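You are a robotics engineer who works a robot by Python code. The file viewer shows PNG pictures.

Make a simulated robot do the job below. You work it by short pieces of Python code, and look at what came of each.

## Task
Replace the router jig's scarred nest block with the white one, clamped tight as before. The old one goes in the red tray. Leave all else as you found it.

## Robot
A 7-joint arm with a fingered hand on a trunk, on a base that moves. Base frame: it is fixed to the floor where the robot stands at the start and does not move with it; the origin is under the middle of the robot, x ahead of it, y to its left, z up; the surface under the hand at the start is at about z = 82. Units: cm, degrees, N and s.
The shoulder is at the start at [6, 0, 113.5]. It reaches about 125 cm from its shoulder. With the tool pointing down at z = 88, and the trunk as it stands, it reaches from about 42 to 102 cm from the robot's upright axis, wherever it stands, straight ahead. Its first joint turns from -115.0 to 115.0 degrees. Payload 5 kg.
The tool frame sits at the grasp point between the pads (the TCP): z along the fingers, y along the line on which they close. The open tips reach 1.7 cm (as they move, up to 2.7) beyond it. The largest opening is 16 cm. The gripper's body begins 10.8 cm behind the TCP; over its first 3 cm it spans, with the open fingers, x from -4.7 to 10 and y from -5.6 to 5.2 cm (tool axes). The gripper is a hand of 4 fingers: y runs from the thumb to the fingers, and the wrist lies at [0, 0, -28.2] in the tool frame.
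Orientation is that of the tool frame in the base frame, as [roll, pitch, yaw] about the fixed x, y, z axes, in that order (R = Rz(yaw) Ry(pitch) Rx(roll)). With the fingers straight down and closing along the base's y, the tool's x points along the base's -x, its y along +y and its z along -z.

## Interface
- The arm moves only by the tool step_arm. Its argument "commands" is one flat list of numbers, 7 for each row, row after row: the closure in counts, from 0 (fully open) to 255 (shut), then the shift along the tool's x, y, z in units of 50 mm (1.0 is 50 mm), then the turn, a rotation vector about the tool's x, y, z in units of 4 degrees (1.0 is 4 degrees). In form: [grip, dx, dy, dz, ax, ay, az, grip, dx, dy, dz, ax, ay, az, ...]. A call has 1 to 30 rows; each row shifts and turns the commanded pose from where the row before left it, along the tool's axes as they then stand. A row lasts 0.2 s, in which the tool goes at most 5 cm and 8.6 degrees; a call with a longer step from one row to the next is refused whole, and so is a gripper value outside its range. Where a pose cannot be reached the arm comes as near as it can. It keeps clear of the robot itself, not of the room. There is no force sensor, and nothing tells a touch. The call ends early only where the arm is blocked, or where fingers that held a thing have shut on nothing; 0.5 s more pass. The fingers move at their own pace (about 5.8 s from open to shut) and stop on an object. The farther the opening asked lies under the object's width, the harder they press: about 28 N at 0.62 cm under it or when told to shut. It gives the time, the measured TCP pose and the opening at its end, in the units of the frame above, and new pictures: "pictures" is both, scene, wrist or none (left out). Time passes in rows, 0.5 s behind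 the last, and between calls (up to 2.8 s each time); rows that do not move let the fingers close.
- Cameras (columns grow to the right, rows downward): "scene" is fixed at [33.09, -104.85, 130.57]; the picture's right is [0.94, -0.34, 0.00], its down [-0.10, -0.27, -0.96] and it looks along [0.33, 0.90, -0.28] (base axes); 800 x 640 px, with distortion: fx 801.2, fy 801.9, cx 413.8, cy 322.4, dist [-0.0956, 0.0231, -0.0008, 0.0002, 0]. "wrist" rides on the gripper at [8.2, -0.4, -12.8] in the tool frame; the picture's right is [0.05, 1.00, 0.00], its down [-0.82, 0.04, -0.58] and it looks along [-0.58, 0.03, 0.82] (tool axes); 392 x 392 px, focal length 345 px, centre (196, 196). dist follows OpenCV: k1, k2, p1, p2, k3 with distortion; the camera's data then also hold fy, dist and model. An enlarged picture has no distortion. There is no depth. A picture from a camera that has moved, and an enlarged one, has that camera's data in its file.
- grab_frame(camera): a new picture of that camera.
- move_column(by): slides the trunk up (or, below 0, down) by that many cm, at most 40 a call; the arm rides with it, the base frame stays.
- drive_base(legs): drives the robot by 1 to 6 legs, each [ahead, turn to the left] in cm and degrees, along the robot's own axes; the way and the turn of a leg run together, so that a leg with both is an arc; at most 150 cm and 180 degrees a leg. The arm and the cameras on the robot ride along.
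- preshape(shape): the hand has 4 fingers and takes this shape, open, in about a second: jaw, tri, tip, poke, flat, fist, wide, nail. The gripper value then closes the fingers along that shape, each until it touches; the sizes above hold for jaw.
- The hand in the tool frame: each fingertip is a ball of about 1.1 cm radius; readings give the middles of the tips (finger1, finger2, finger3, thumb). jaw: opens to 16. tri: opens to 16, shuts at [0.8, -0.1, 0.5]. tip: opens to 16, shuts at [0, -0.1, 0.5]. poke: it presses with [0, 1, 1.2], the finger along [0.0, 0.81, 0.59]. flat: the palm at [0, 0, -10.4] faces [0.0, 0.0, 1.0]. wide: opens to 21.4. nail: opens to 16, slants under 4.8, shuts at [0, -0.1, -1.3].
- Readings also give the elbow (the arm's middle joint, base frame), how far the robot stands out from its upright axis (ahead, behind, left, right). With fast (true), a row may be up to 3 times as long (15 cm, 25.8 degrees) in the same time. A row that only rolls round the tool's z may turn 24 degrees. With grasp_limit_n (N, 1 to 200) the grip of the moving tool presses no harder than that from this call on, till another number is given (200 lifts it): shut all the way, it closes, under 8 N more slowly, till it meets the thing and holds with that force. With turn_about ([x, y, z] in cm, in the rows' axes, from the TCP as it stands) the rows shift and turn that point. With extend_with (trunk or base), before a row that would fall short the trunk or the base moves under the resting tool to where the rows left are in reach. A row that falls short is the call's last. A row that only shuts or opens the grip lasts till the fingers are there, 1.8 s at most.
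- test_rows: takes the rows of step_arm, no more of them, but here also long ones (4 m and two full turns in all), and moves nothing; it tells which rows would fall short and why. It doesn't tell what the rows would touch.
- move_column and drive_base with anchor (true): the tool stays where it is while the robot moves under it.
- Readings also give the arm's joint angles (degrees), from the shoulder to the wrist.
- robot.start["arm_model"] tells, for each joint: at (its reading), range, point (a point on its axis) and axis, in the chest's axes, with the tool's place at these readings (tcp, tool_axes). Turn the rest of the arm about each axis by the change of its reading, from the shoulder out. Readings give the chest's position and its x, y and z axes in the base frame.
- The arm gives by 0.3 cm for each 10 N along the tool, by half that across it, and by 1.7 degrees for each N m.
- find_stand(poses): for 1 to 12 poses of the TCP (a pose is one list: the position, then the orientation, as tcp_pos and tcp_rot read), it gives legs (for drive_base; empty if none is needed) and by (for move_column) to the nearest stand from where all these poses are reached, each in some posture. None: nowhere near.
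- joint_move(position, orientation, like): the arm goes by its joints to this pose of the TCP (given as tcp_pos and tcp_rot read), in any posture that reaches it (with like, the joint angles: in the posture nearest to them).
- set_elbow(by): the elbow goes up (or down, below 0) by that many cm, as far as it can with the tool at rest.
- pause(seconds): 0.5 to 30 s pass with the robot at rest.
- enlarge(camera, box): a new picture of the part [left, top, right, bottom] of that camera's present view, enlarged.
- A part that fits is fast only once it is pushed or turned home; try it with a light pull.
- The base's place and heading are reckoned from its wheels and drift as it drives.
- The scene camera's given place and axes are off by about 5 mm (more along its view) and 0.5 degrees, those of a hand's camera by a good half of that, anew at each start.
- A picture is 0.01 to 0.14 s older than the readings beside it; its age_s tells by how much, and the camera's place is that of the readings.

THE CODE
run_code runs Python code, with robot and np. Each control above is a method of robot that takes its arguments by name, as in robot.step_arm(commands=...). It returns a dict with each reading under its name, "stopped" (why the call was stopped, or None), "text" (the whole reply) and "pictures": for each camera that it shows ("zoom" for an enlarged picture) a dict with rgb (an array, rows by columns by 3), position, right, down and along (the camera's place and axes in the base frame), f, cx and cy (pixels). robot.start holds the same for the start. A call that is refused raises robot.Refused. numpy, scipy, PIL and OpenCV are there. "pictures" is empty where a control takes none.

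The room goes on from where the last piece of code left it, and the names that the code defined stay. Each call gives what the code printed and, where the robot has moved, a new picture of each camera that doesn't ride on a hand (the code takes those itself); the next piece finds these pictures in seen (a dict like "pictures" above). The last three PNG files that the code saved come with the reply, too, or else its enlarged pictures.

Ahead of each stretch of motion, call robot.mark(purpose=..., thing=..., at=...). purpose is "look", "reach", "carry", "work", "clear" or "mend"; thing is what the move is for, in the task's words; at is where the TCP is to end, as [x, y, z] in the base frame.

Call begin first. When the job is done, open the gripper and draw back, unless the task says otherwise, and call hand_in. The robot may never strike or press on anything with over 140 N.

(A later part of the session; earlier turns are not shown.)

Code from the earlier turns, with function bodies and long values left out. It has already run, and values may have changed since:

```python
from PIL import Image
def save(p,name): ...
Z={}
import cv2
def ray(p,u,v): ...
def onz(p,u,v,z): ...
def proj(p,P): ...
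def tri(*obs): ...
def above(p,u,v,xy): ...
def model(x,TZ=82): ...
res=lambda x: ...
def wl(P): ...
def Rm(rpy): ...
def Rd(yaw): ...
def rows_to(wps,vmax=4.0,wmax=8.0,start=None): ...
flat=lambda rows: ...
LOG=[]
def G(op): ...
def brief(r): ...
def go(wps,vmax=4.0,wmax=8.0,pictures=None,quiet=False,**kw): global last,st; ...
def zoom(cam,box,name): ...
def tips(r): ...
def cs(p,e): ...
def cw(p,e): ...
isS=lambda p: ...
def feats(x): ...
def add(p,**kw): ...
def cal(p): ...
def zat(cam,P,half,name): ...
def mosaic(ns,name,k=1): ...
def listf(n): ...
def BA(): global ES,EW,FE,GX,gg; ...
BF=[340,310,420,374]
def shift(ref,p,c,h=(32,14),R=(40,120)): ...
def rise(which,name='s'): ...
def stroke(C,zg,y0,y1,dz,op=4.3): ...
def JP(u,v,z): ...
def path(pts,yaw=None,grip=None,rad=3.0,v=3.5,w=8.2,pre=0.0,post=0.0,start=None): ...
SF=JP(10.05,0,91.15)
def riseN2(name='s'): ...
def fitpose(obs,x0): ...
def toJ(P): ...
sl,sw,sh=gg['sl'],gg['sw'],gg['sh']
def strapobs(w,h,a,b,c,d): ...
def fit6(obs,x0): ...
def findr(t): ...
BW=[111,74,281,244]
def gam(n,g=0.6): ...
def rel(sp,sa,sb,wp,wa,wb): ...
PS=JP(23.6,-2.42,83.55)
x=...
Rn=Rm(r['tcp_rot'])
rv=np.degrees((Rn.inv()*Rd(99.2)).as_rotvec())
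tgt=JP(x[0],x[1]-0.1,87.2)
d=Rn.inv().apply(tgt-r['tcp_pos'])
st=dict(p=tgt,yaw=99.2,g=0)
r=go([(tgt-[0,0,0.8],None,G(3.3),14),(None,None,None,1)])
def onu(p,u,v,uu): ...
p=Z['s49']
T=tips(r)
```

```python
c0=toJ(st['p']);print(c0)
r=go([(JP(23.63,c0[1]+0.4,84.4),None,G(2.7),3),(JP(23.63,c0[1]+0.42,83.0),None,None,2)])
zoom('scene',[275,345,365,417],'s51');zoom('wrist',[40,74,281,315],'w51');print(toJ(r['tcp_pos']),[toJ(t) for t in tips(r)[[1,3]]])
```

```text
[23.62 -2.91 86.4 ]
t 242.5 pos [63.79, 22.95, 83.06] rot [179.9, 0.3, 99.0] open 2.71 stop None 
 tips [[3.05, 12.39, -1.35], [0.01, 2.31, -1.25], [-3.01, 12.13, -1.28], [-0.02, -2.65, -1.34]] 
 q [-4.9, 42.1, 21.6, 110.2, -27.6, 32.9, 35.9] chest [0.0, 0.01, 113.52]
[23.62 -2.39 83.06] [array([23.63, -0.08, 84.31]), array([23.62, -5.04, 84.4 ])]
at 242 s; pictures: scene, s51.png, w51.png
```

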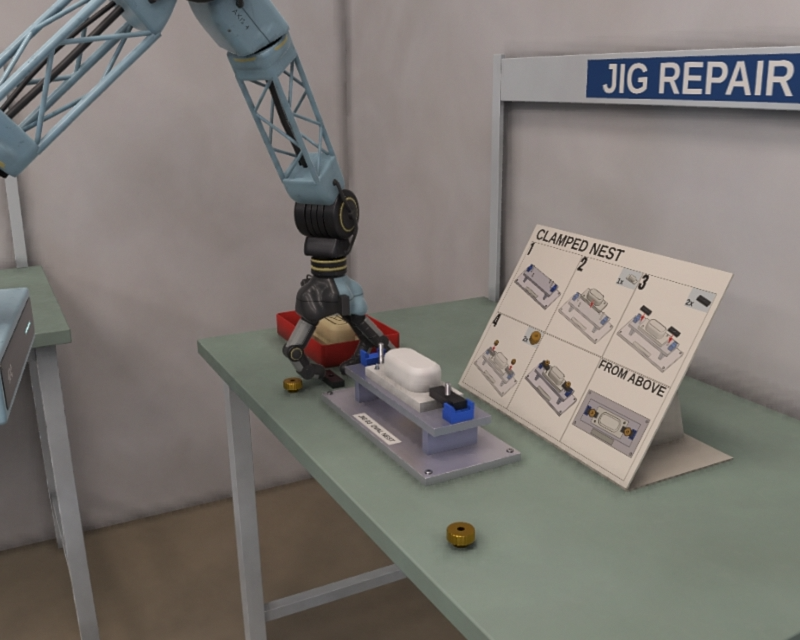

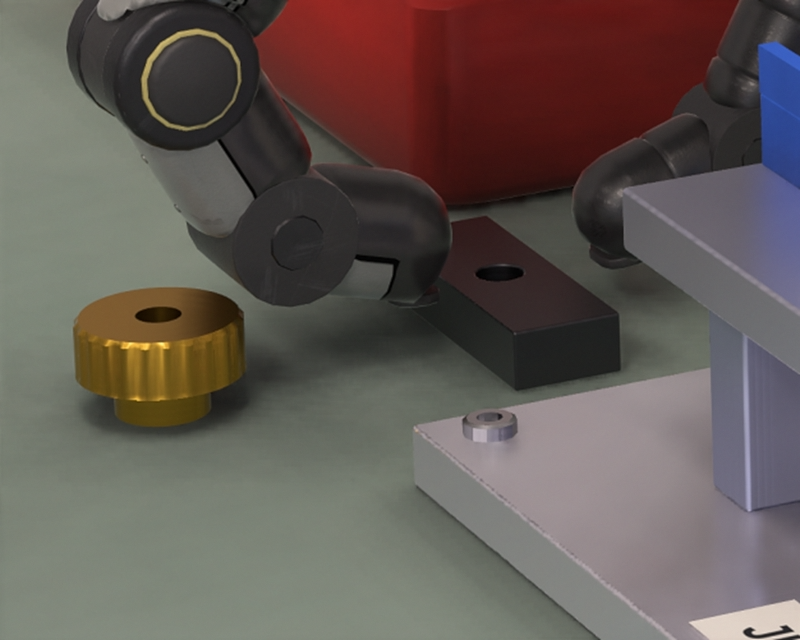

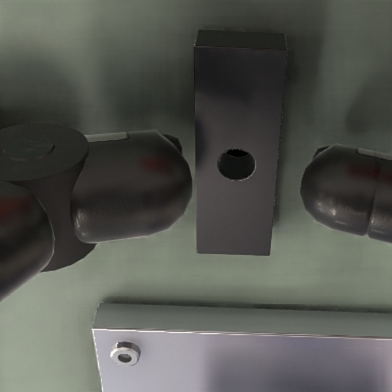

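```python
v1=c0[1]+0.42
r=go([(JP(23.63,v1+0.2,82.65),None,None,1),(JP(23.63,v1+0.55,82.25),None,None,2),(JP(23.63,v1+0.65,81.85),None,None,2),(None,None,255,1)],grasp_limit_n=8)
BW2=[111,94,281,264]
zoom('scene',[275,345,365,417],'s52');zoom('wrist',BW2,'w52');print(toJ(r['tcp_pos']),[toJ(t) for t in tips(r)[[1,3]]])
```

```text
t 245.2 pos [64.49, 22.99, 82.0] rot [179.0, 0.2, 99.0] open 1.55 stop None 
 tips [[3.07, 11.46, -0.68], [-0.02, 1.61, -1.21], [-3.01, 11.49, -0.72], [-0.04, -2.47, -1.35]] 
 q [-5.6, 43.0, 20.6, 109.6, -28.4, 31.4, 36.4] chest [-0.01, -0.01, 113.53]
[23.55 -1.69 82.  ] [array([23.52, -0.11, 83.24]), array([23.52, -4.19, 83.31])]
at 245 s; pictures: scene, s52.png, w52.png
```

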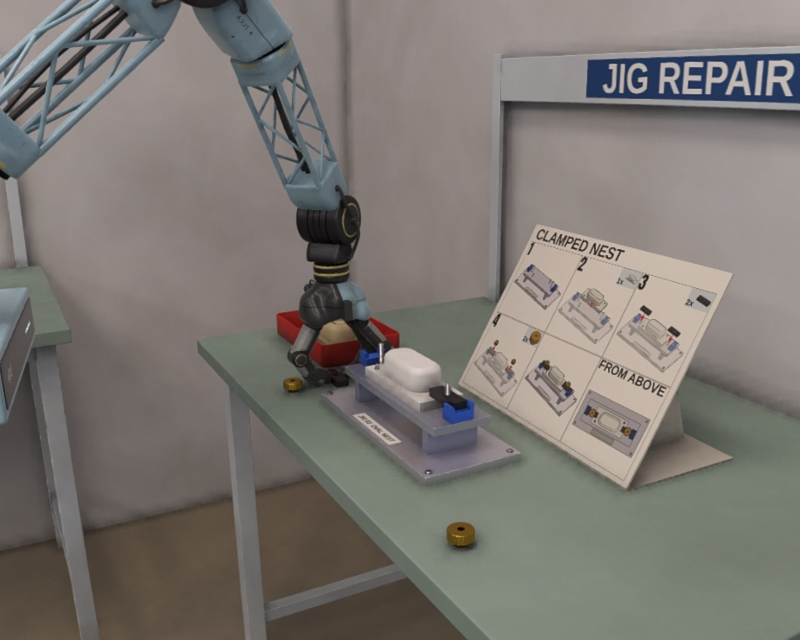

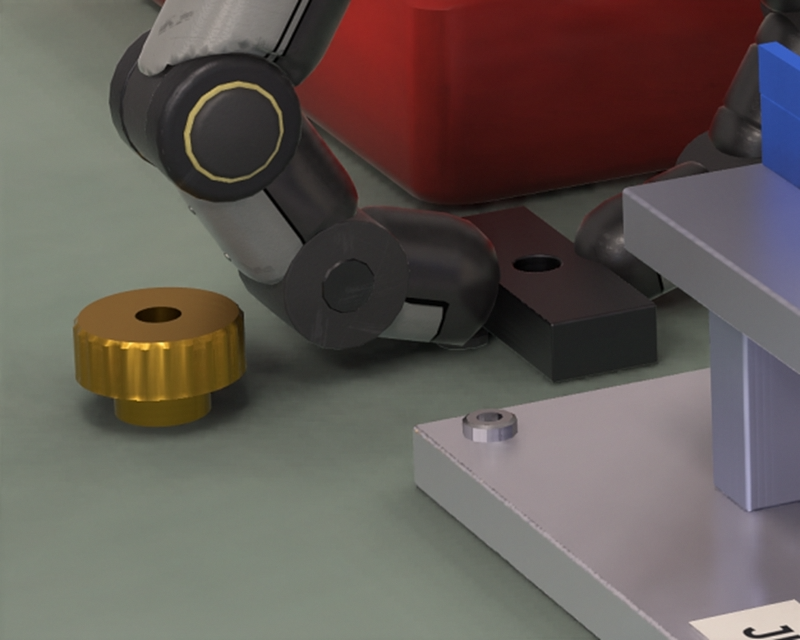

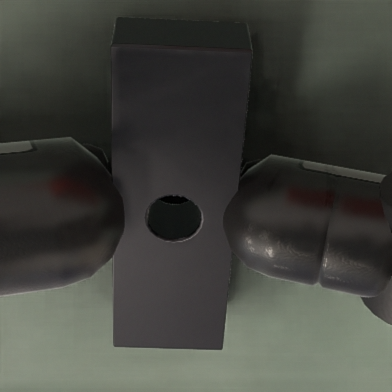

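```python
robot.mark(purpose='carry',thing='far clamp strap',at=list(JP(10,0,89.5)))
r=go([(st['p']+[0,0,0.3],None,None,1),(st['p']+[0,0,1.8],None,None,2)])
zoom('scene',[275,345,365,417],'s53');zoom('wrist',BW2,'w53');print(toJ(r['tcp_pos']),[toJ(t) for t in tips(r)[[1,3]]])
```

```text
t 246.3 pos [64.18, 22.99, 83.54] rot [179.9, 0.1, 99.1] open 1.54 stop None 
 tips [[3.04, 10.29, 0.23], [-0.02, 1.61, -1.21], [-3.06, 10.1, 0.25], [-0.04, -2.47, -1.35]] 
 q [-4.5, 41.8, 22.0, 109.4, -26.9, 33.8, 35.0] chest [0.02, -0.01, 113.52]
[23.6  -2.   83.54] [array([23.57, -0.39, 84.75]), array([23.56, -4.47, 84.89])]
at 246 s; pictures: scene, s53.png, w53.png
```

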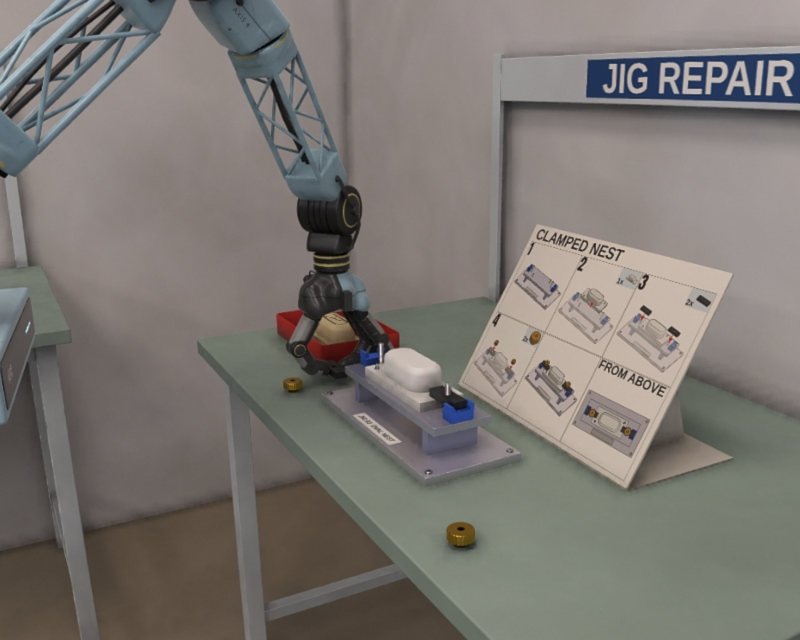

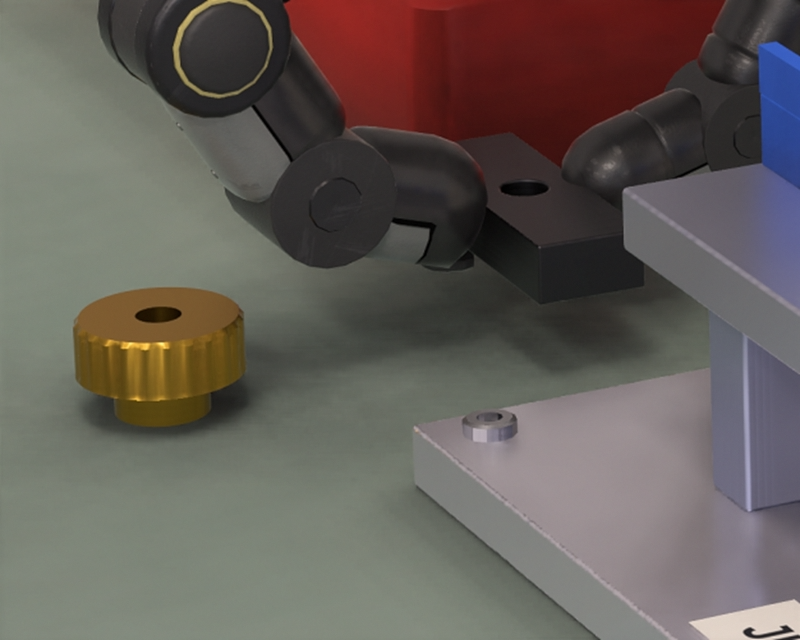

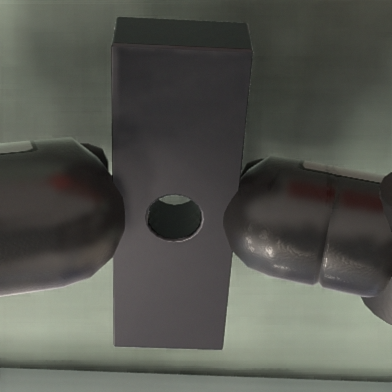

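```python
w=Z['w53'];p=Z['s53']
inhand=lambda w:[(w,(0,0,0),(174.5,217.5),1),(w,(sl,-sw,0),(111,43),1.5),(w,(sl,sw,0),(253,49),1.5),(w,(-sl,-sw,0),(114,346),1.5),(w,(-sl,sw,0),(223,349),1.5),(w,(sl,-sw,-sh),(117,16),2),(w,(sl,sw,-sh),(249,22),2)]
C,R=fit6(inhand(w)+[(p,(0,0,0),(524,187),2),(p,(-sl,-sw,0),(540,247),3),(p,(sl,sw,0),(512,133),3),(p,(-sl,-sw,-sh),(541,303),3),(p,(-sl,sw,-sh),(643,286),3)],[23.5,-2.4,84.9,0,0,0])
off=toJ(C)-toJ(r['tcp_pos']);print(off,toJ(C)-toJ(st['p']))
dyaw=R.as_euler('xyz',degrees=True)[2]-(90+gg['th'])
tg=np.array([10.01,0,94.15])-off
r=go(path([JP(23.6,-1.8,95.5),JP(tg[0],tg[1],95.5),JP(*tg)],yaw=99.2-dyaw,rad=6,v=2.6,post=0.8))
zoom('wrist',BW2,'w54');zoom('scene',BF,'s54');print(toJ(r['tcp_pos']));listf('w54');zoom('wrist',[111,44,281,214],'w54b');listf('w54b')
Image.fromarray(cv2.resize(np.hstack([gam('w11'),gam('w54b')]),None,fx=2,fy=2,interpolation=cv2.INTER_CUBIC)).save('m2.png')
```

```text
u,v,z,roll,pitch,yaw [23.73 -2.34 84.87  0.15  0.15  0.18] rms 0.96
[ 0.13 -0.34  1.33] [ 0.1  -0.5   1.22]
t 249.6 pos [68.54, 9.85, 92.71] rot [180.0, 0.1, 99.1] open 1.55 stop None 
 tips [[3.04, 10.29, 0.23], [-0.02, 1.61, -1.21], [-3.05, 9.44, 0.48], [-0.04, -2.47, -1.35]] 
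 q [11.6, 35.0, 26.7, 107.5, -22.4, 42.7, 18.6] chest [-0.02, -0.01, 113.53]
[ 9.93  0.2  92.71]
w54 {'nutF': (181, 178), 'pinF': (80, 240), 'holeF': (84, 221), 'k0FL': (40, 131), 'k1FL': (30, 159), 'si1FL': (131, 251), 'si0FL': (134, 222), 'hi0FL': (109, 11), 'k0FR': (321, 144), 'k1FR': (329, 172), 'si1FR': (223, 254), 'si0FR': (221, 225), 'hi0FR': (265, 19)}
w54b {'nutF': (181, 294), 'pinF': (80, 356), 'holeF': (84, 336), 'k0FL': (40, 246), 'k1FL': (30, 274), 'si1FL': (131, 366), 'si0FL': (134, 337), 'so1FL': (132, 92), 'ho0FL': (108, 22), 'hi0FL': (109, 126), 'ho1FL': (101, 39), 'k0FR': (321, 259), 'k1FR': (329, 287), 'si1FR': (223, 370), 'si0FR': (221, 341), 'so1FR': (247, 98), 'ho0FR': (276, 31), 'hi0FR': (265, 134), 'ho1FR': (281, 49)}
at 250 s; pictures: scene, s54.png, w54b.png, m2.png
```

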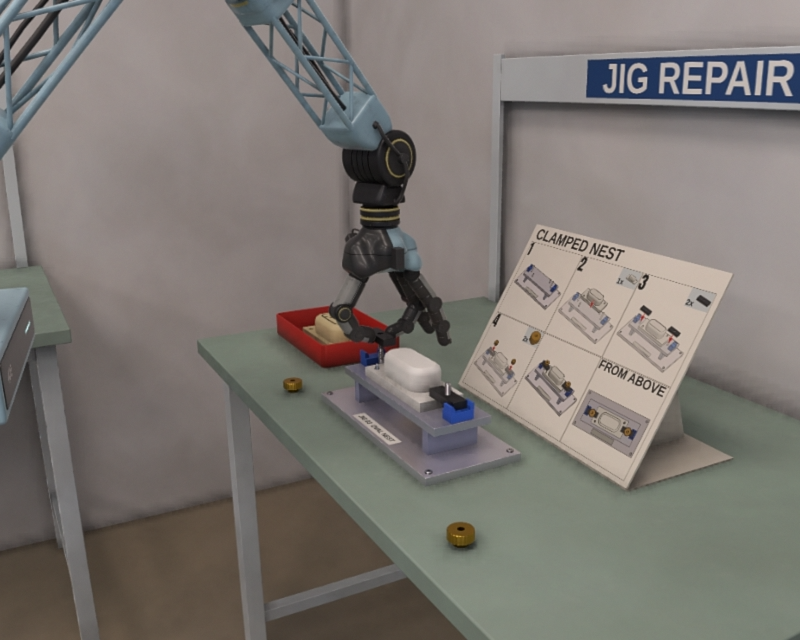

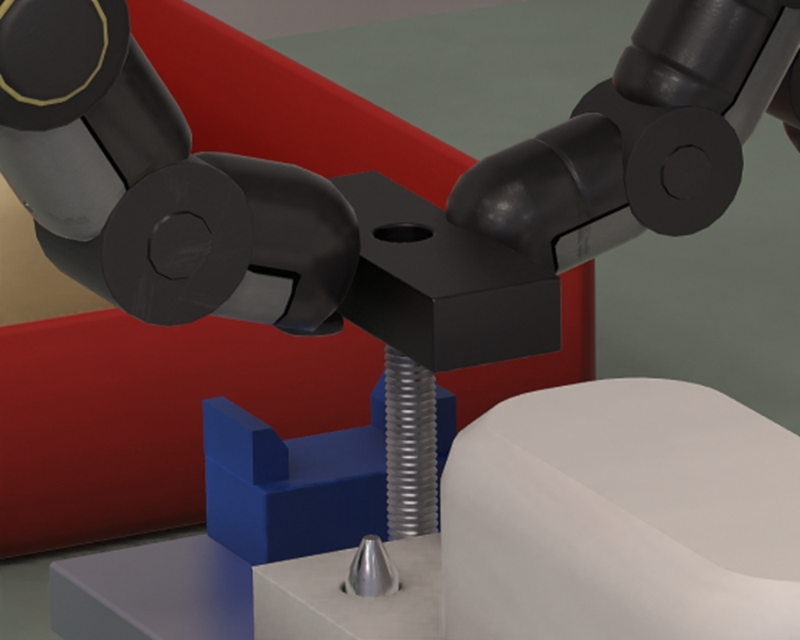

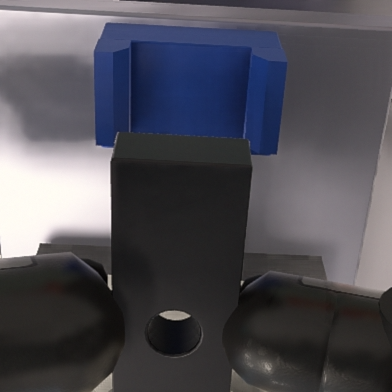

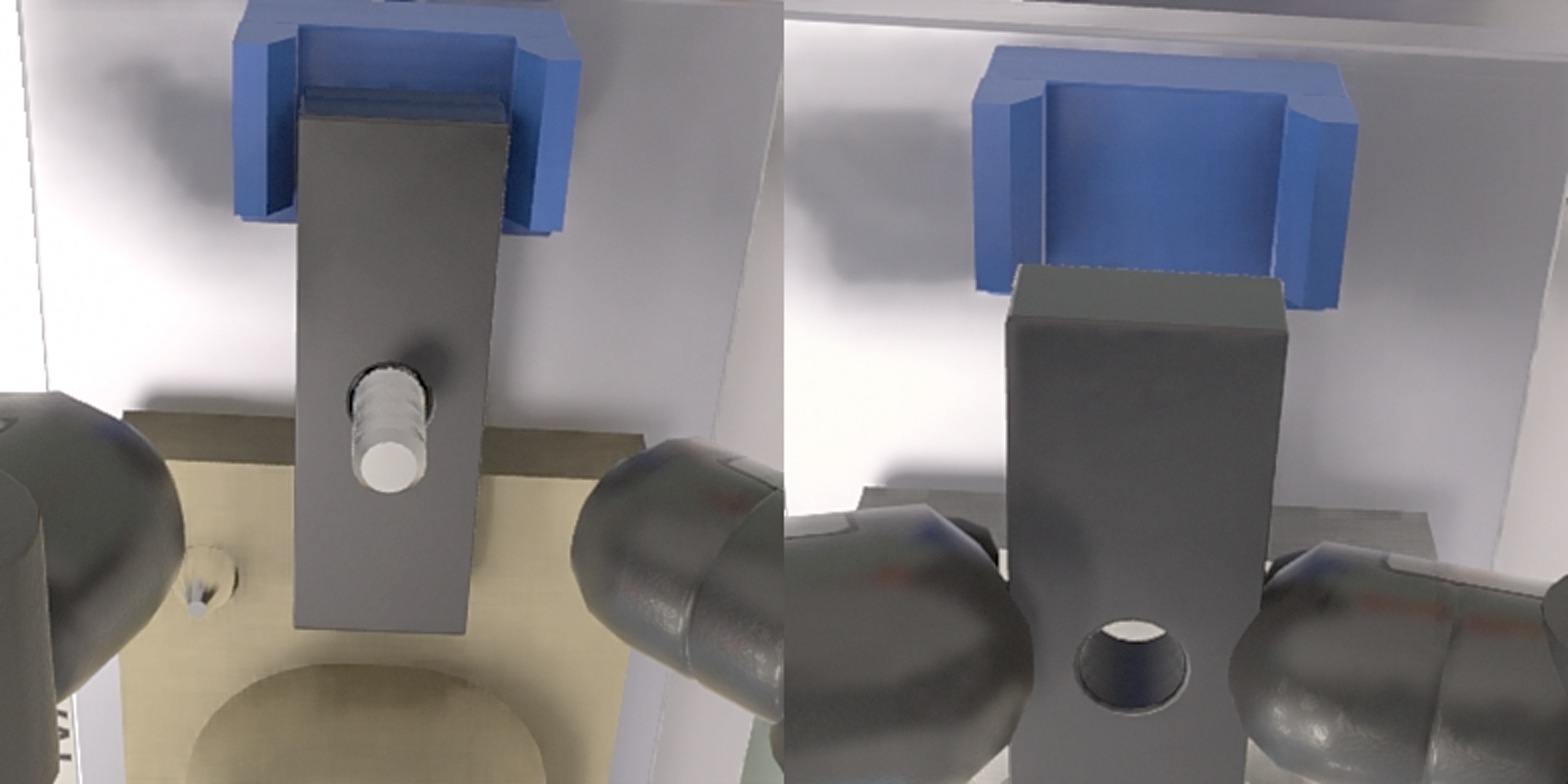

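```python
a,b=cal(Z['w11']),cal(Z['w54b'])
D=[onz(b,q[0]/2,q[1]/2,z)-onz(a,p_[0]/2,p_[1]/2,z) for p_,q,z in [((298,26),(262,82),89.66),((516,37),(503,96),89.66),((234,213),(191,289),90.5),((564,231),(554,308),90.5)]];print(D)
stud=onz(a,195,233,92.45)+np.mean(D,0);uv=proj(b,stud)[0];print(uv)
d=rel(Z['s54'],(409.5,331),(403,232),Z['w54b'],uv,(174,333))
```

```text
[array([0.02, 0.03, 0.  ]), array([0.01, 0.01, 0.  ]), array([0.01, 0.02, 0.  ]), array([-0.01,  0.03,  0.  ])]
[181.31 285.66]
stud [10.01  0.01 92.48] [0.01, 0.01] part [10.   -0.09 94.11] [0.02, 0.02] diff [-0.01 -0.1   1.63]
at 250 s; pictures: none, as the robot has not moved
```

```python
c1=toJ(st['p'])+[0.0,0.07,0]
r=go([(JP(c1[0],c1[1],c1[2]-0.2),None,None,1),(JP(c1[0],c1[1],c1[2]-0.95),None,None,3)])
zoom('wrist',BW2,'w55');zoom('scene',BF,'s55');print(toJ(r['tcp_pos']))
```

```text
t 250.7 pos [68.62, 9.86, 91.77] rot [180.0, 0.1, 99.1] open 1.55 stop None 
 tips [[3.04, 10.29, 0.23], [-0.02, 1.61, -1.21], [-3.05, 9.44, 0.48], [-0.04, -2.47, -1.35]] 
 q [11.2, 35.8, 26.2, 107.5, -22.9, 41.9, 18.8] chest [0.0, -0.01, 113.53]
[ 9.92  0.28 91.77]
at 251 s; pictures: scene, w55.png, s55.png
```

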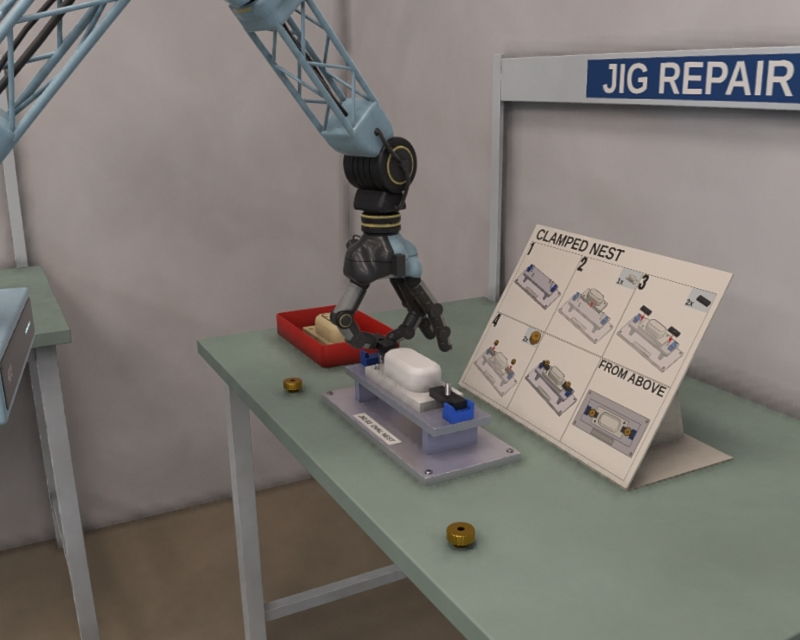

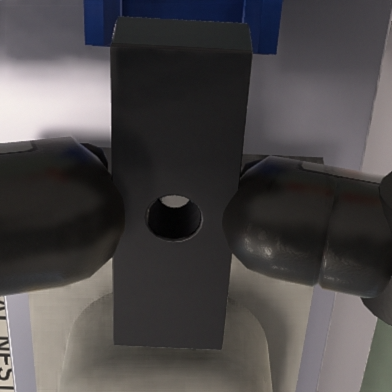

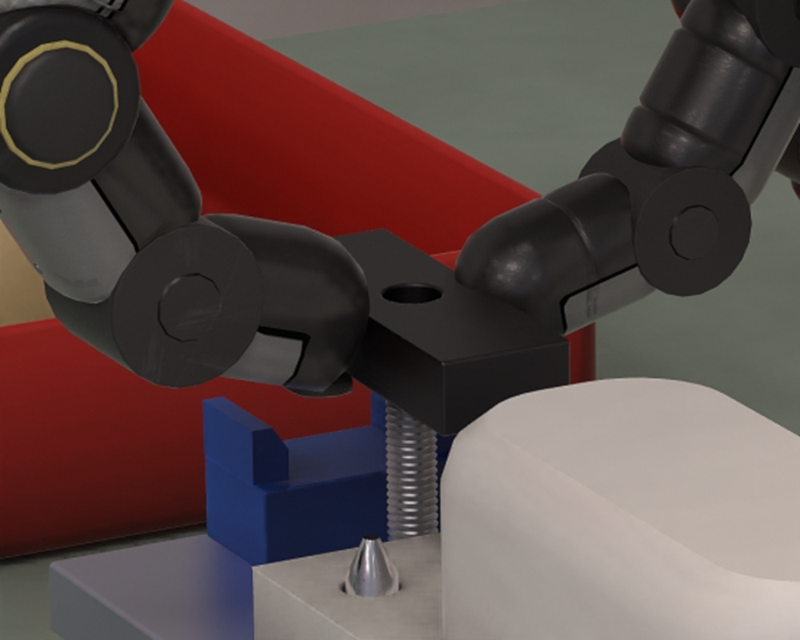

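```python
r=go([(JP(c1[0],c1[1]-0.03,89.55),None,None,5)])
zoom('wrist',BW2,'w56');zoom('scene',BF,'s56');print(toJ(r['tcp_pos']))
```

```text
t 252.1 pos [68.66, 9.94, 89.59] rot [180.0, 0.1, 99.1] open 1.56 stop None 
 tips [[3.04, 10.29, 0.23], [-0.02, 1.61, -1.21], [-3.05, 9.44, 0.48], [-0.04, -2.47, -1.35]] 
 q [10.2, 37.6, 25.0, 107.9, -23.8, 39.7, 19.6] chest [0.0, -0.01, 113.54]
[10.    0.33 89.59]
at 252 s; pictures: scene, w56.png, s56.png
```

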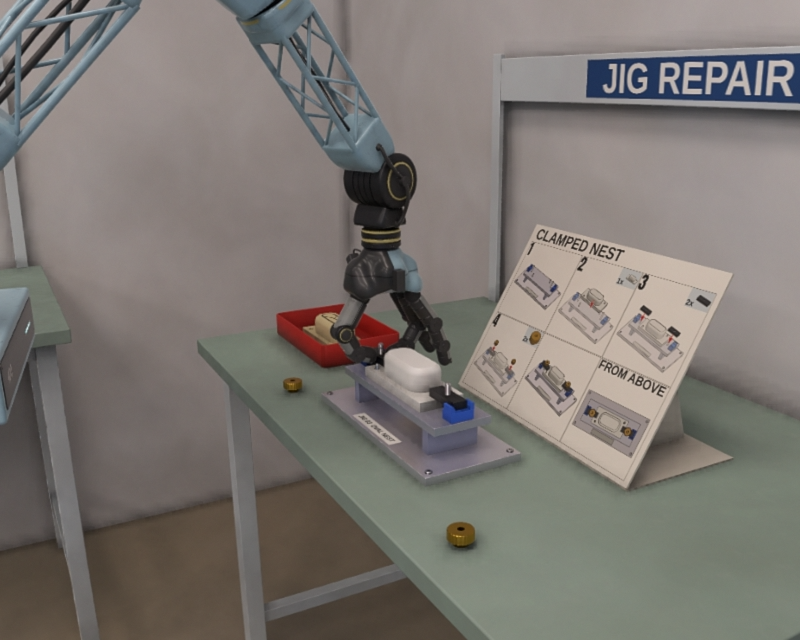

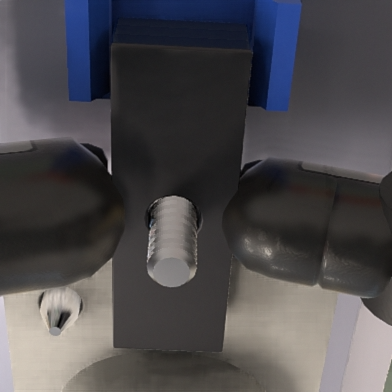

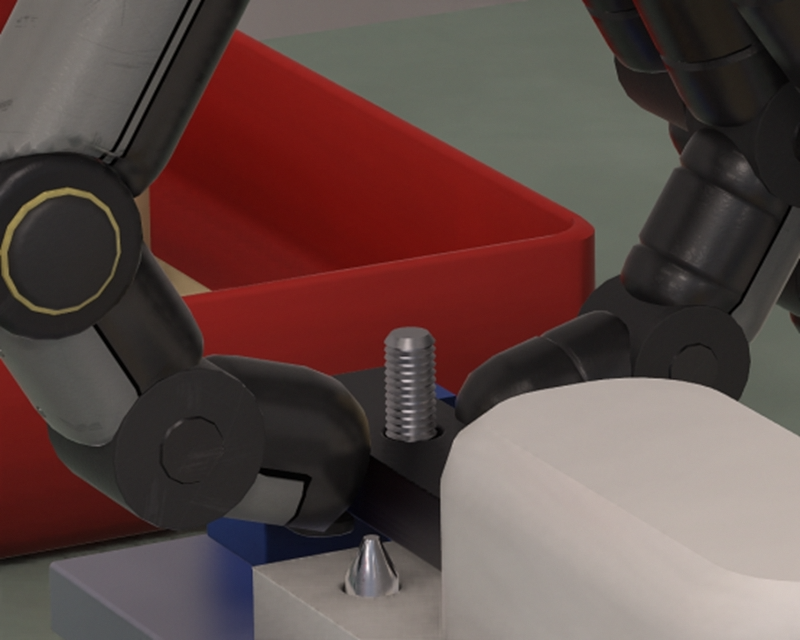

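```python
robot.mark(purpose='clear',thing='far clamp strap',at=list(JP(10,0,95.5)))
r=go([(None,None,G(3.9),1),(JP(10,0.1,92),None,None,2),(JP(10.5,-0.3,95.5),None,None,2)],quiet=True)
zoom('scene',BF,'s57')
PN=JP(22.85,-10.13,83.9)
robot.mark(purpose='reach',thing='far thumb nut of the clamp',at=list(PN))
r=robot.preshape(shape='tip');st['g']=0
r=go(path([JP(21,-9,96),PN+[0,0,5],PN+[0,0,2.6]],yaw=189,grip=G(4.5),rad=7,v=1.6))
if r['opening']>4.9: r=go([(None,None,None,1)])
zoom('wrist',BW,'w57');print(toJ(r['tcp_pos']),proj(cal(Z['w57']),JP(22.85,-10.13,84.01)))
```

```text
t 259.7 pos [56.17, 20.89, 86.52] rot [-179.9, -0.2, -170.7] open 4.54 stop None 
 tips [[3.01, 12.49, -1.51], [0.05, 3.18, 0.58], [-3.02, 12.52, -1.44], [-0.08, -3.58, 0.44]] 
 q [12.1, 39.5, 42.6, 121.7, -46.5, 36.6, -35.8] chest [-0.01, -0.01, 113.48]
[ 22.81 -10.24  86.52] [[190.53 172.79]]
at 260 s; pictures: scene, s57.png, w57.png
```

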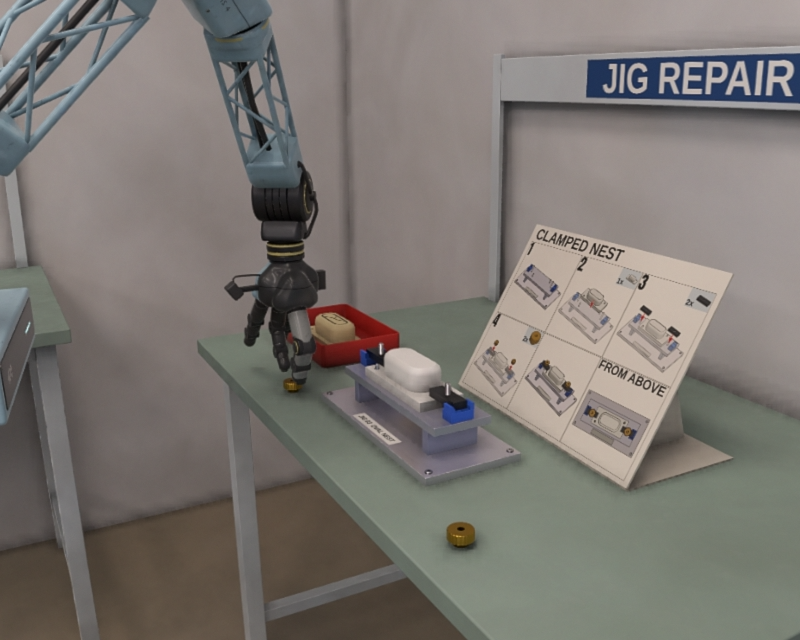

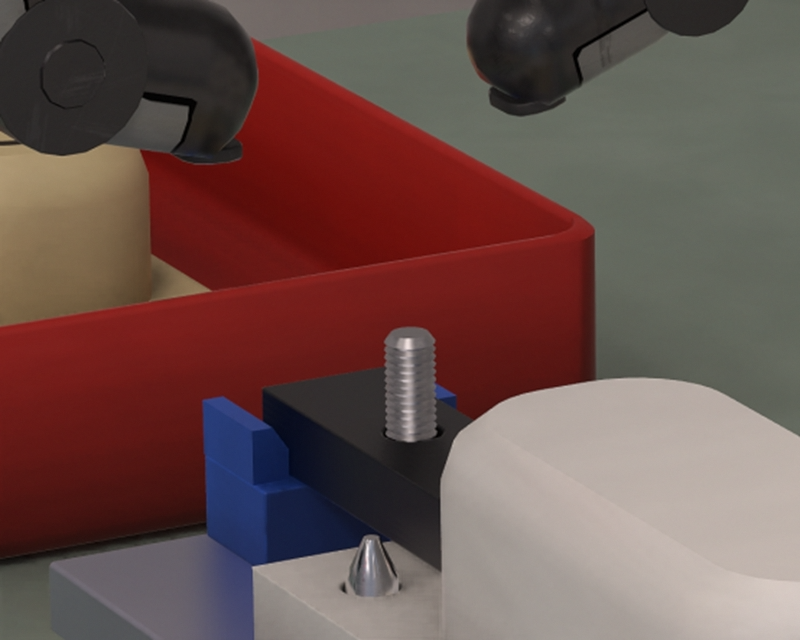

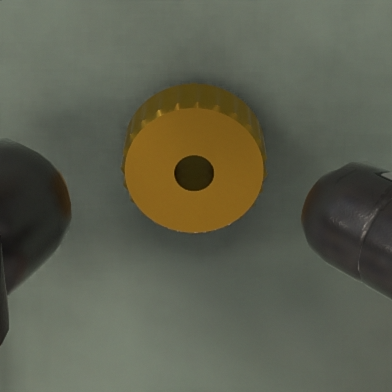

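```python
PN=JP(22.94,-10.07,83.9)
r=go([(PN,None,None,3),(None,None,255,2)],grasp_limit_n=20)
zoom('wrist',BW,'w58')
if not r['stopped'] and 2.4<r['opening']<3.4:
    robot.mark(purpose='carry',thing='far thumb nut of the clamp',at=[68.33,9.9,93.2])
    r=go(path([PN+[0,0,12],JP(10.01,0,96.6),JP(10.01,0,94.65)],yaw=284,rad=6,v=2.8,pre=1.0,post=0.8))
    zoom('wrist',BW,'w59');zoom('scene',BF,'s59');print(toJ(r['tcp_pos']));listf('w59')
    Image.fromarray(cv2.resize(np.hstack([gam('w58'),gam('w59')]),None,fx=2,fy=2,interpolation=cv2.INTER_CUBIC)).save('m2.png')
```

```text
t 262.6 pos [56.28, 21.1, 84.01] rot [-179.9, 0.0, -170.8] open 2.88 stop None 
 tips [[3.0, 10.66, -0.17], [-0.04, 2.08, 0.51], [-3.02, 10.56, -0.13], [0.03, -2.71, 0.31]] 
 q [10.2, 41.9, 40.3, 121.6, -49.8, 34.6, -32.8] chest [-0.01, -0.01, 113.55]
t 265.9 pos [68.21, 9.96, 94.57] rot [-179.8, -0.1, -75.9] open 2.88 stop None 
 tips [[3.0, 9.87, 0.35], [-0.04, 2.08, 0.51], [-2.98, 9.95, 0.28], [0.03, -2.71, 0.31]] 
 q [37.9, 52.9, 68.1, 107.9, -57.1, 61.9, -139.9] chest [-0.03, -0.02, 113.54]
[10.09 -0.11 94.57]
w59 {'nutF': (185, 181), 'pinF': (313, 12), 'holeF': (309, 1), 'b0FL': (361, 236), 'b1FL': (366, 252), 'p1FL': (322, 248), 'p0FL': (318, 228), 'k0FL': (334, 60), 'k1FL': (342, 81), 'si1FL': (257, 11), 'so1FL': (211, 261), 'ho0FL': (231, 232), 'hi0FL': (244, 163), 'ho1FL': (232, 259), 'p1FR': (12, 210), 'p0FR': (19, 190), 'k0FR': (54, 21), 'k1FR': (45, 39), 'so1FR': (127, 251), 'ho0FR': (108, 217), 'hi0FR': (114, 146), 'ho1FR': (103, 243)}
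at 266 s; pictures: scene, w59.png, s59.png, m2.png
```

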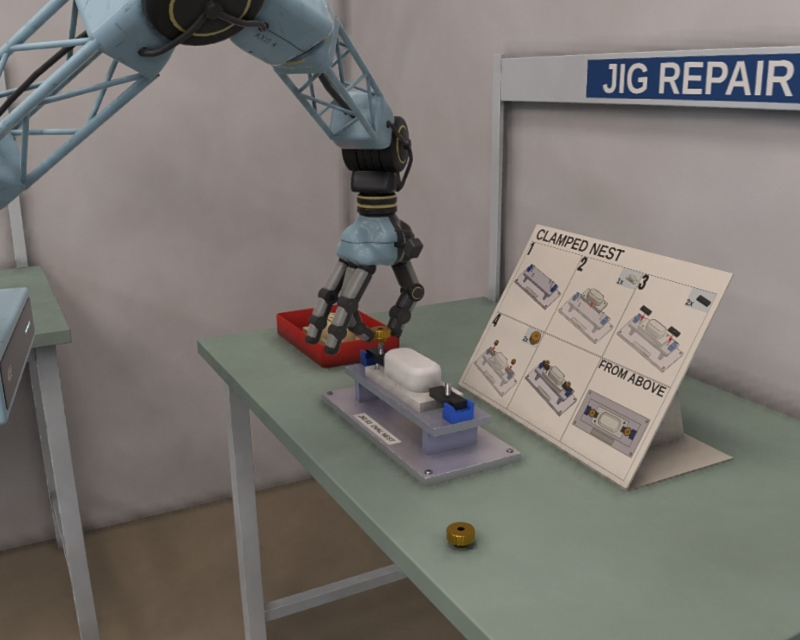

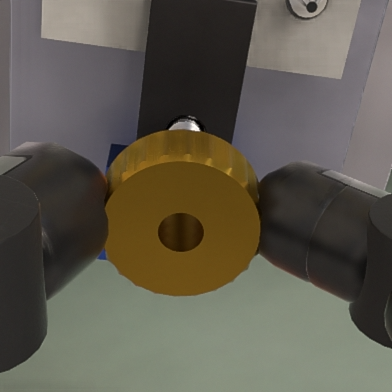

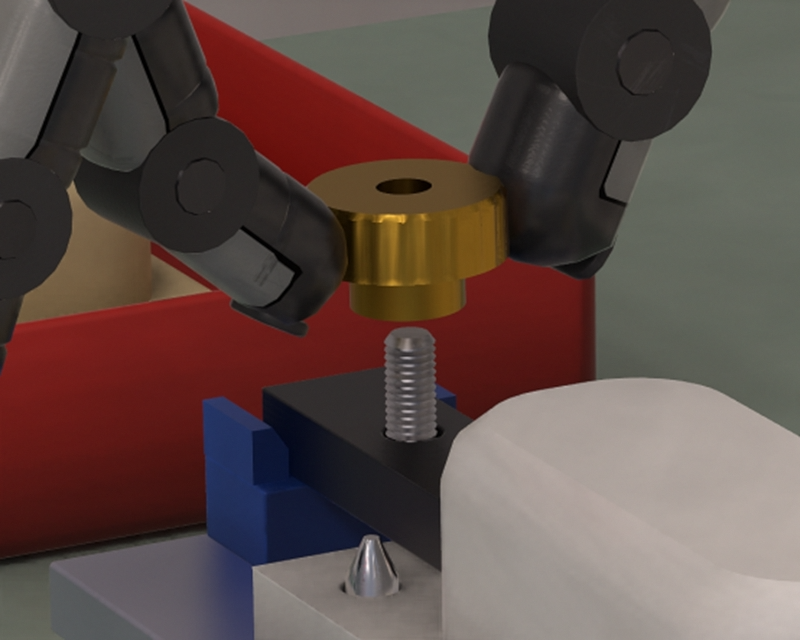

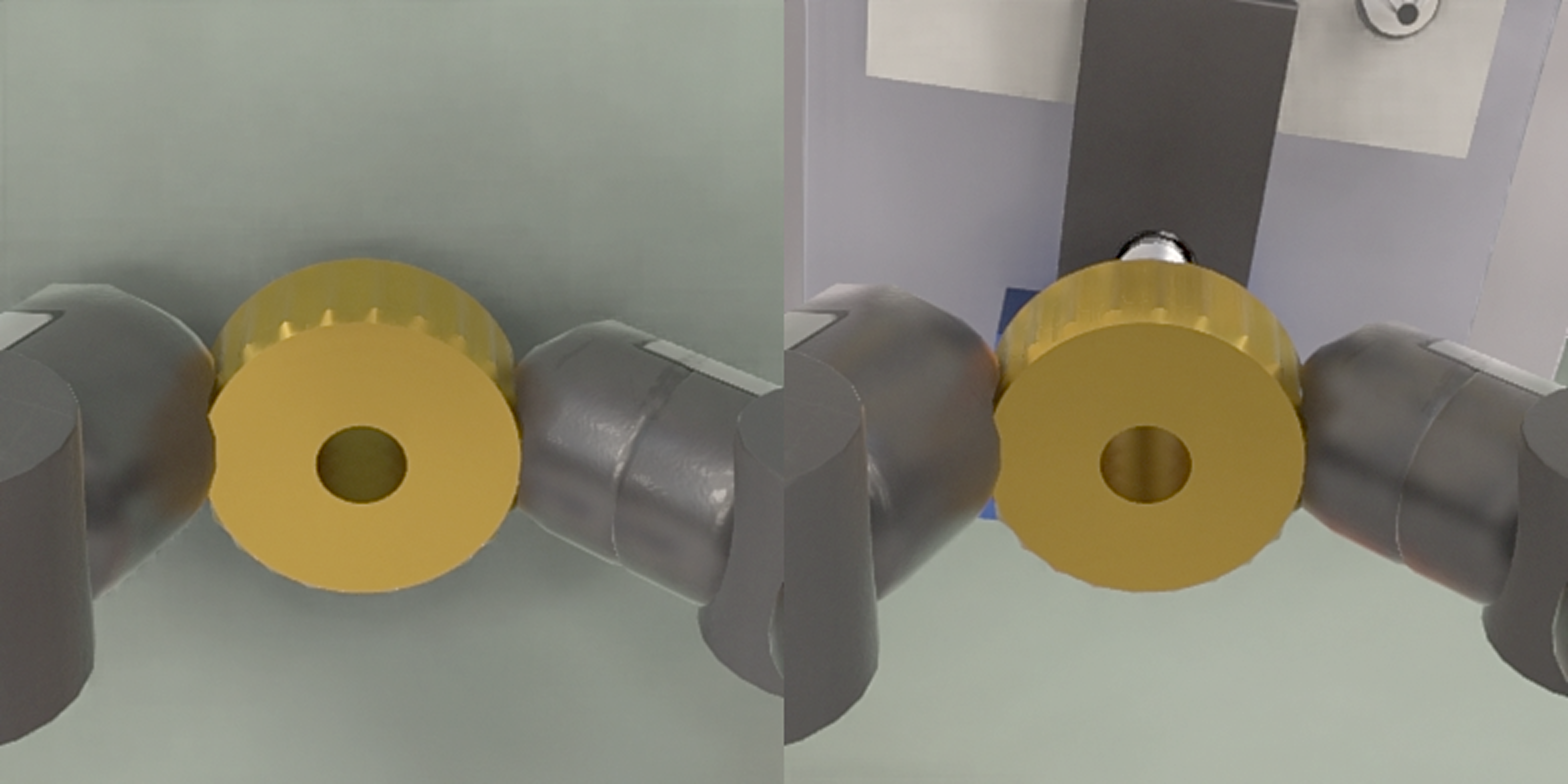

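```python
uv=proj(cal(Z['w59']),JP(10.01,0.0,92.47))[0]+np.array([-2.3,-2.5])*1.1;print(uv)
d=rel(Z['s59'],(409.5,331),(403.5,186),Z['w59'],uv,(181,232))
B,_=tri((cal(Z['s59']),403.5,186),(cal(Z['w59']),181,232));print(Rm(r['tcp_rot']).inv().apply(B-r['tcp_pos']))
```

```text
[182.26 172.21]
stud [ 9.97  0.03 92.48] [0.04, 0.04] part [10.02  0.   94.83] [0.04, 0.04] diff [ 0.05 -0.03  2.35]
[ 0.08 -0.11 -0.26]
at 266 s; pictures: none, as the robot has not moved
```

```python
r=go([(JP(9.97,0.02,94.4),None,None,1),(JP(9.97,0.02,93.75),None,None,3)])
h=rise('F','s60');zoom('wrist',BW,'w60')
if abs(h-1.17)<0.15:
    r=go([(JP(9.97,0.02,92.95),None,None,3)])
    h=rise('F','s61');zoom('wrist',BW,'w61');print(toJ(r['tcp_pos']))
```

```text
t 267.1 pos [68.16, 9.9, 93.76] rot [-179.8, -0.1, -76.0] open 2.88 stop None 
 tips [[3.0, 9.87, 0.35], [-0.04, 2.08, 0.51], [-2.98, 9.95, 0.28], [0.03, -2.71, 0.31]] 
 q [37.5, 53.3, 67.3, 108.0, -57.7, 61.3, -139.5] chest [-0.01, -0.02, 113.54]
nut F rise 1.215 side -0.010 match 0.91
t 267.8 pos [68.26, 9.8, 92.98] rot [-179.9, -0.1, -76.0] open 2.88 stop None 
 tips [[3.0, 9.87, 0.35], [-0.04, 2.08, 0.51], [-2.98, 9.95, 0.28], [0.03, -2.71, 0.31]] 
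 q [37.2, 53.7, 66.7, 108.1, -58.2, 60.8, -139.2] chest [-0.01, 0.09, 113.52]
nut F rise 0.501 side -0.004 match 0.96
[ 9.92 -0.09 92.98]
at 268 s; pictures: scene, w60.png, s61.png, w61.png
```

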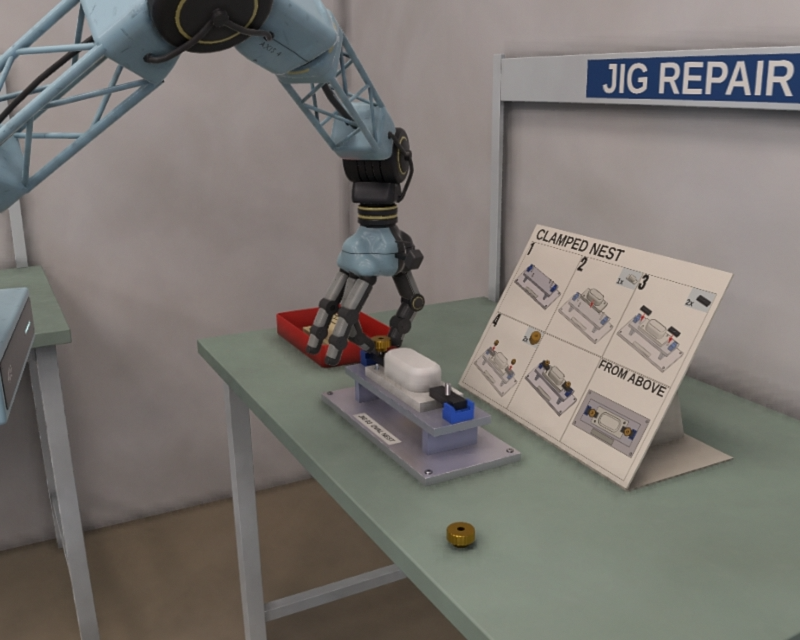

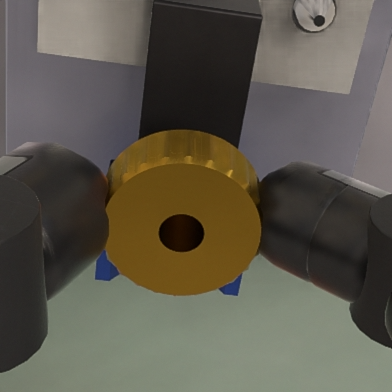

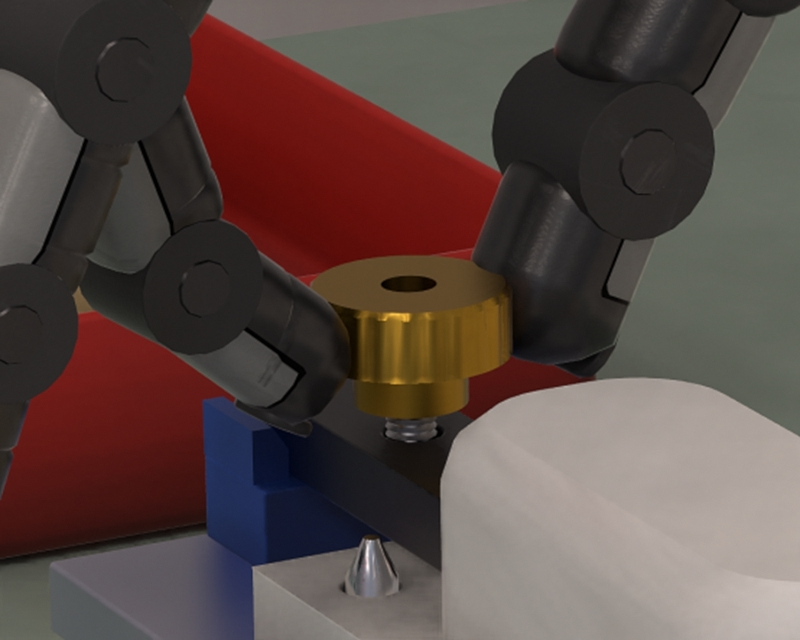

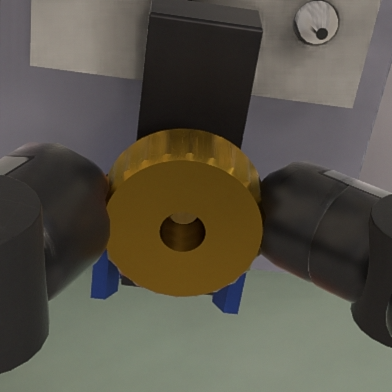

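```python
robot.mark(purpose='work',thing='far thumb nut of the clamp',at=[68.33,9.9,92.85])
def first_stroke(y1,ty,dz):
    global st
    y0=st['yaw'];n=int(np.ceil((y0-y1-16)/19));c=st['p']+Rd(y0).apply([0,ty,0])
    rows=[[255,0,0,dz/10,0,0,2]]*2+[[255,0,0,0,0,0,(y0-y1-16)/n/4]]*n
    try:
        r=robot.step_arm(commands=flat(rows),turn_about=[0,ty,0]);LOG.append(r);brief(r)
        st=dict(p=c-Rd(y1).apply([0,ty,0])-[0,0,dz],yaw=y1,g=255)
    except robot.Refused as e:
        print(e);n=int(np.ceil((y0-y1)/8.4))
        r=go([(c-Rd(y0+(y1-y0)*t).apply([0,ty,0])-[0,0,dz*t**.5],y0+(y1-y0)*t,None,1) for t in np.arange(1,n+1)/n])
    return r
r=first_stroke(56,-0.15,0.14);onF=228
h=rise('F','s62');print(0.501-onF/360*.125);zoom('wrist',BW,'w62');print(toJ(r['tcp_pos']),toJ(st['p']))
```

```text
t 271.1 pos [68.58, 9.82, 92.82] rot [180.0, 0.0, 55.8] open 2.89 stop None 
 tips [[3.0, 9.87, 0.35], [-0.04, 2.08, 0.51], [-2.98, 9.95, 0.28], [0.03, -2.71, 0.31]] 
 q [4.0, 33.1, 16.6, 107.5, -13.7, 41.4, 54.7] chest [0.02, 0.01, 113.49]
nut F rise 0.422 side -0.000 match 0.96
0.42183333333333334
[ 9.89  0.23 92.82] [ 9.88  0.28 92.81]
at 271 s; pictures: scene, s62.png, w62.png
```

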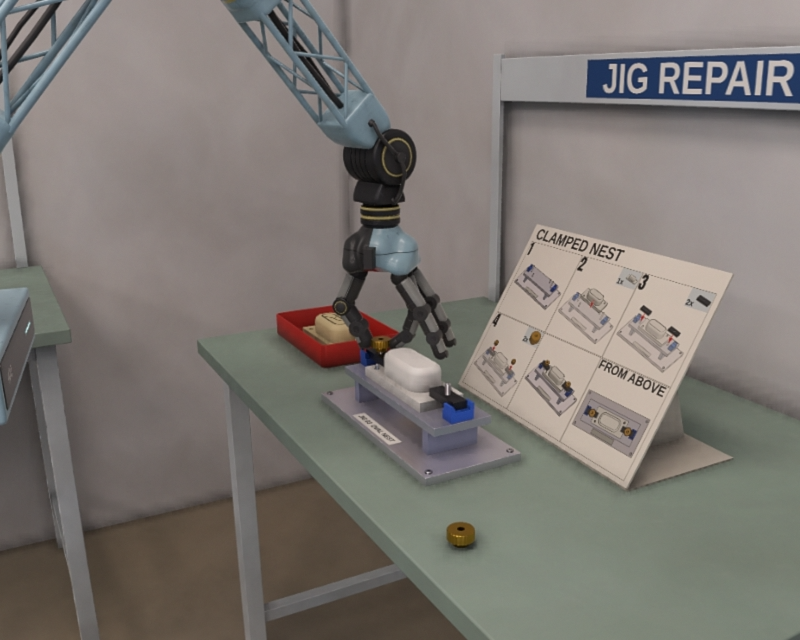

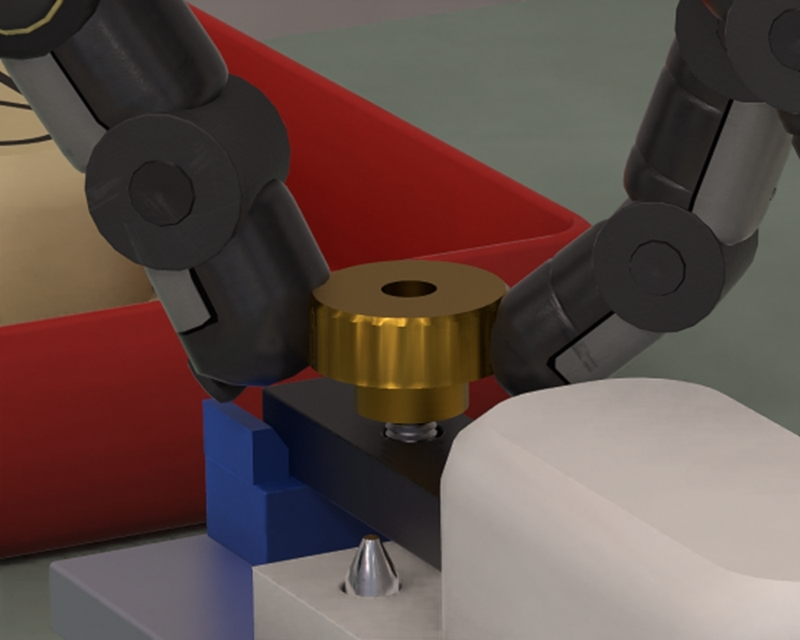

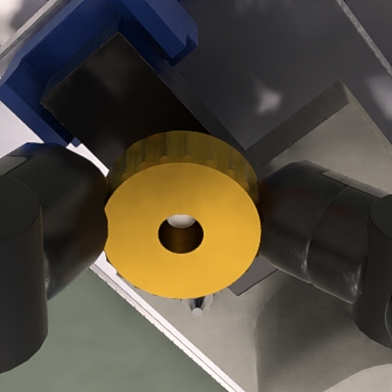

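```python
def stroke2(C,zg,y0,y1,dz,op=4.3,**kw):
    C=np.array([C[0],C[1],zg]);sg=np.sign(y1-y0)
    nb=int(np.ceil((abs(st['yaw']-y0)-8)/23.9));nf=int(np.ceil((abs(y1-y0)-8)/21))
    return go([(None,None,G(op),1),(C,st['yaw']-sg*8,None,1),(None,y0,None,nb),(None,None,255,2),(C+[0,0,dz],y0+sg*8,None,1),(None,y1,None,nf)],**kw)
NF=JP(10.0,0.06,0)
for i in range(5):
    r=stroke2(NF,max(92.88,92.68+h),284,56,-0.05,grasp_limit_n=40);onF+=228
    h=rise('F','s63');print(onF,'expected',0.501-onF/360*.125)
    if r['stopped'] or abs(h-0.501+onF/360*.125)>0.015:break
zoom('wrist',BW,'w63')
```

```text
t 279.1 pos [68.28, 9.68, 92.91] rot [179.9, 0.1, 55.9] open 2.72 stop None 
 tips [[2.97, 9.53, 0.51], [0.01, 2.28, 0.56], [-3.05, 9.46, 0.52], [-0.05, -2.47, 0.29]] 
 q [4.1, 32.9, 16.7, 108.0, -14.0, 41.0, 54.8] chest [0.03, -0.03, 113.53]
nut F rise 0.345 side -0.000 match 0.96
456 expected 0.3426666666666667
t 286.9 pos [68.48, 9.81, 92.87] rot [179.7, 0.0, 55.8] open 2.6 stop None 
 tips [[3.04, 9.89, 0.33], [-0.01, 2.22, 0.62], [-3.03, 9.44, 0.44], [-0.05, -2.47, 0.29]] 
 q [4.5, 33.1, 17.5, 107.9, -14.9, 40.9, 55.7] chest [0.03, -0.04, 113.49]
nut F rise 0.265 side -0.000 match 0.95
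684 expected 0.2635
t 294.9 pos [68.47, 9.84, 92.85] rot [179.7, -0.2, 55.8] open 2.73 stop None 
 tips [[2.98, 9.4, 0.41], [0.02, 2.34, 0.58], [-3.08, 9.38, 0.49], [-0.05, -2.47, 0.29]] 
 q [5.3, 33.2, 18.3, 108.1, -15.1, 40.7, 55.8] chest [-0.03, 0.05, 113.52]
nut F rise 0.185 side -0.003 match 0.95
912 expected 0.18433333333333335
t 302.8 pos [68.41, 9.95, 92.65] rot [-180.0, -0.1, 55.8] open 2.47 stop None 
 tips [[2.97, 9.53, 0.32], [0.02, 2.34, 0.58], [-2.99, 9.74, 0.41], [0.03, -2.36, 0.4]] 
 q [4.7, 33.2, 17.6, 108.0, -14.6, 40.8, 55.4] chest [-0.06, -0.04, 113.44]
nut F rise 0.107 side -0.002 match 0.95
1140 expected 0.10516666666666669
t 310.9 pos [68.38, 9.8, 92.77] rot [179.7, -0.2, 55.4] open 2.67 stop None 
 tips [[2.93, 9.69, 0.39], [0.02, 2.34, 0.58], [-3.0, 10.2, 0.17], [-0.02, -2.55, 0.28]] 
 q [4.8, 33.1, 17.7, 108.2, -14.8, 40.6, 56.1] chest [-0.05, -0.06, 113.46]
nut F rise 0.027 side -0.001 match 0.94
1368 expected 0.026000000000000023
at 311 s; pictures: scene, s63.png, w63.png
```

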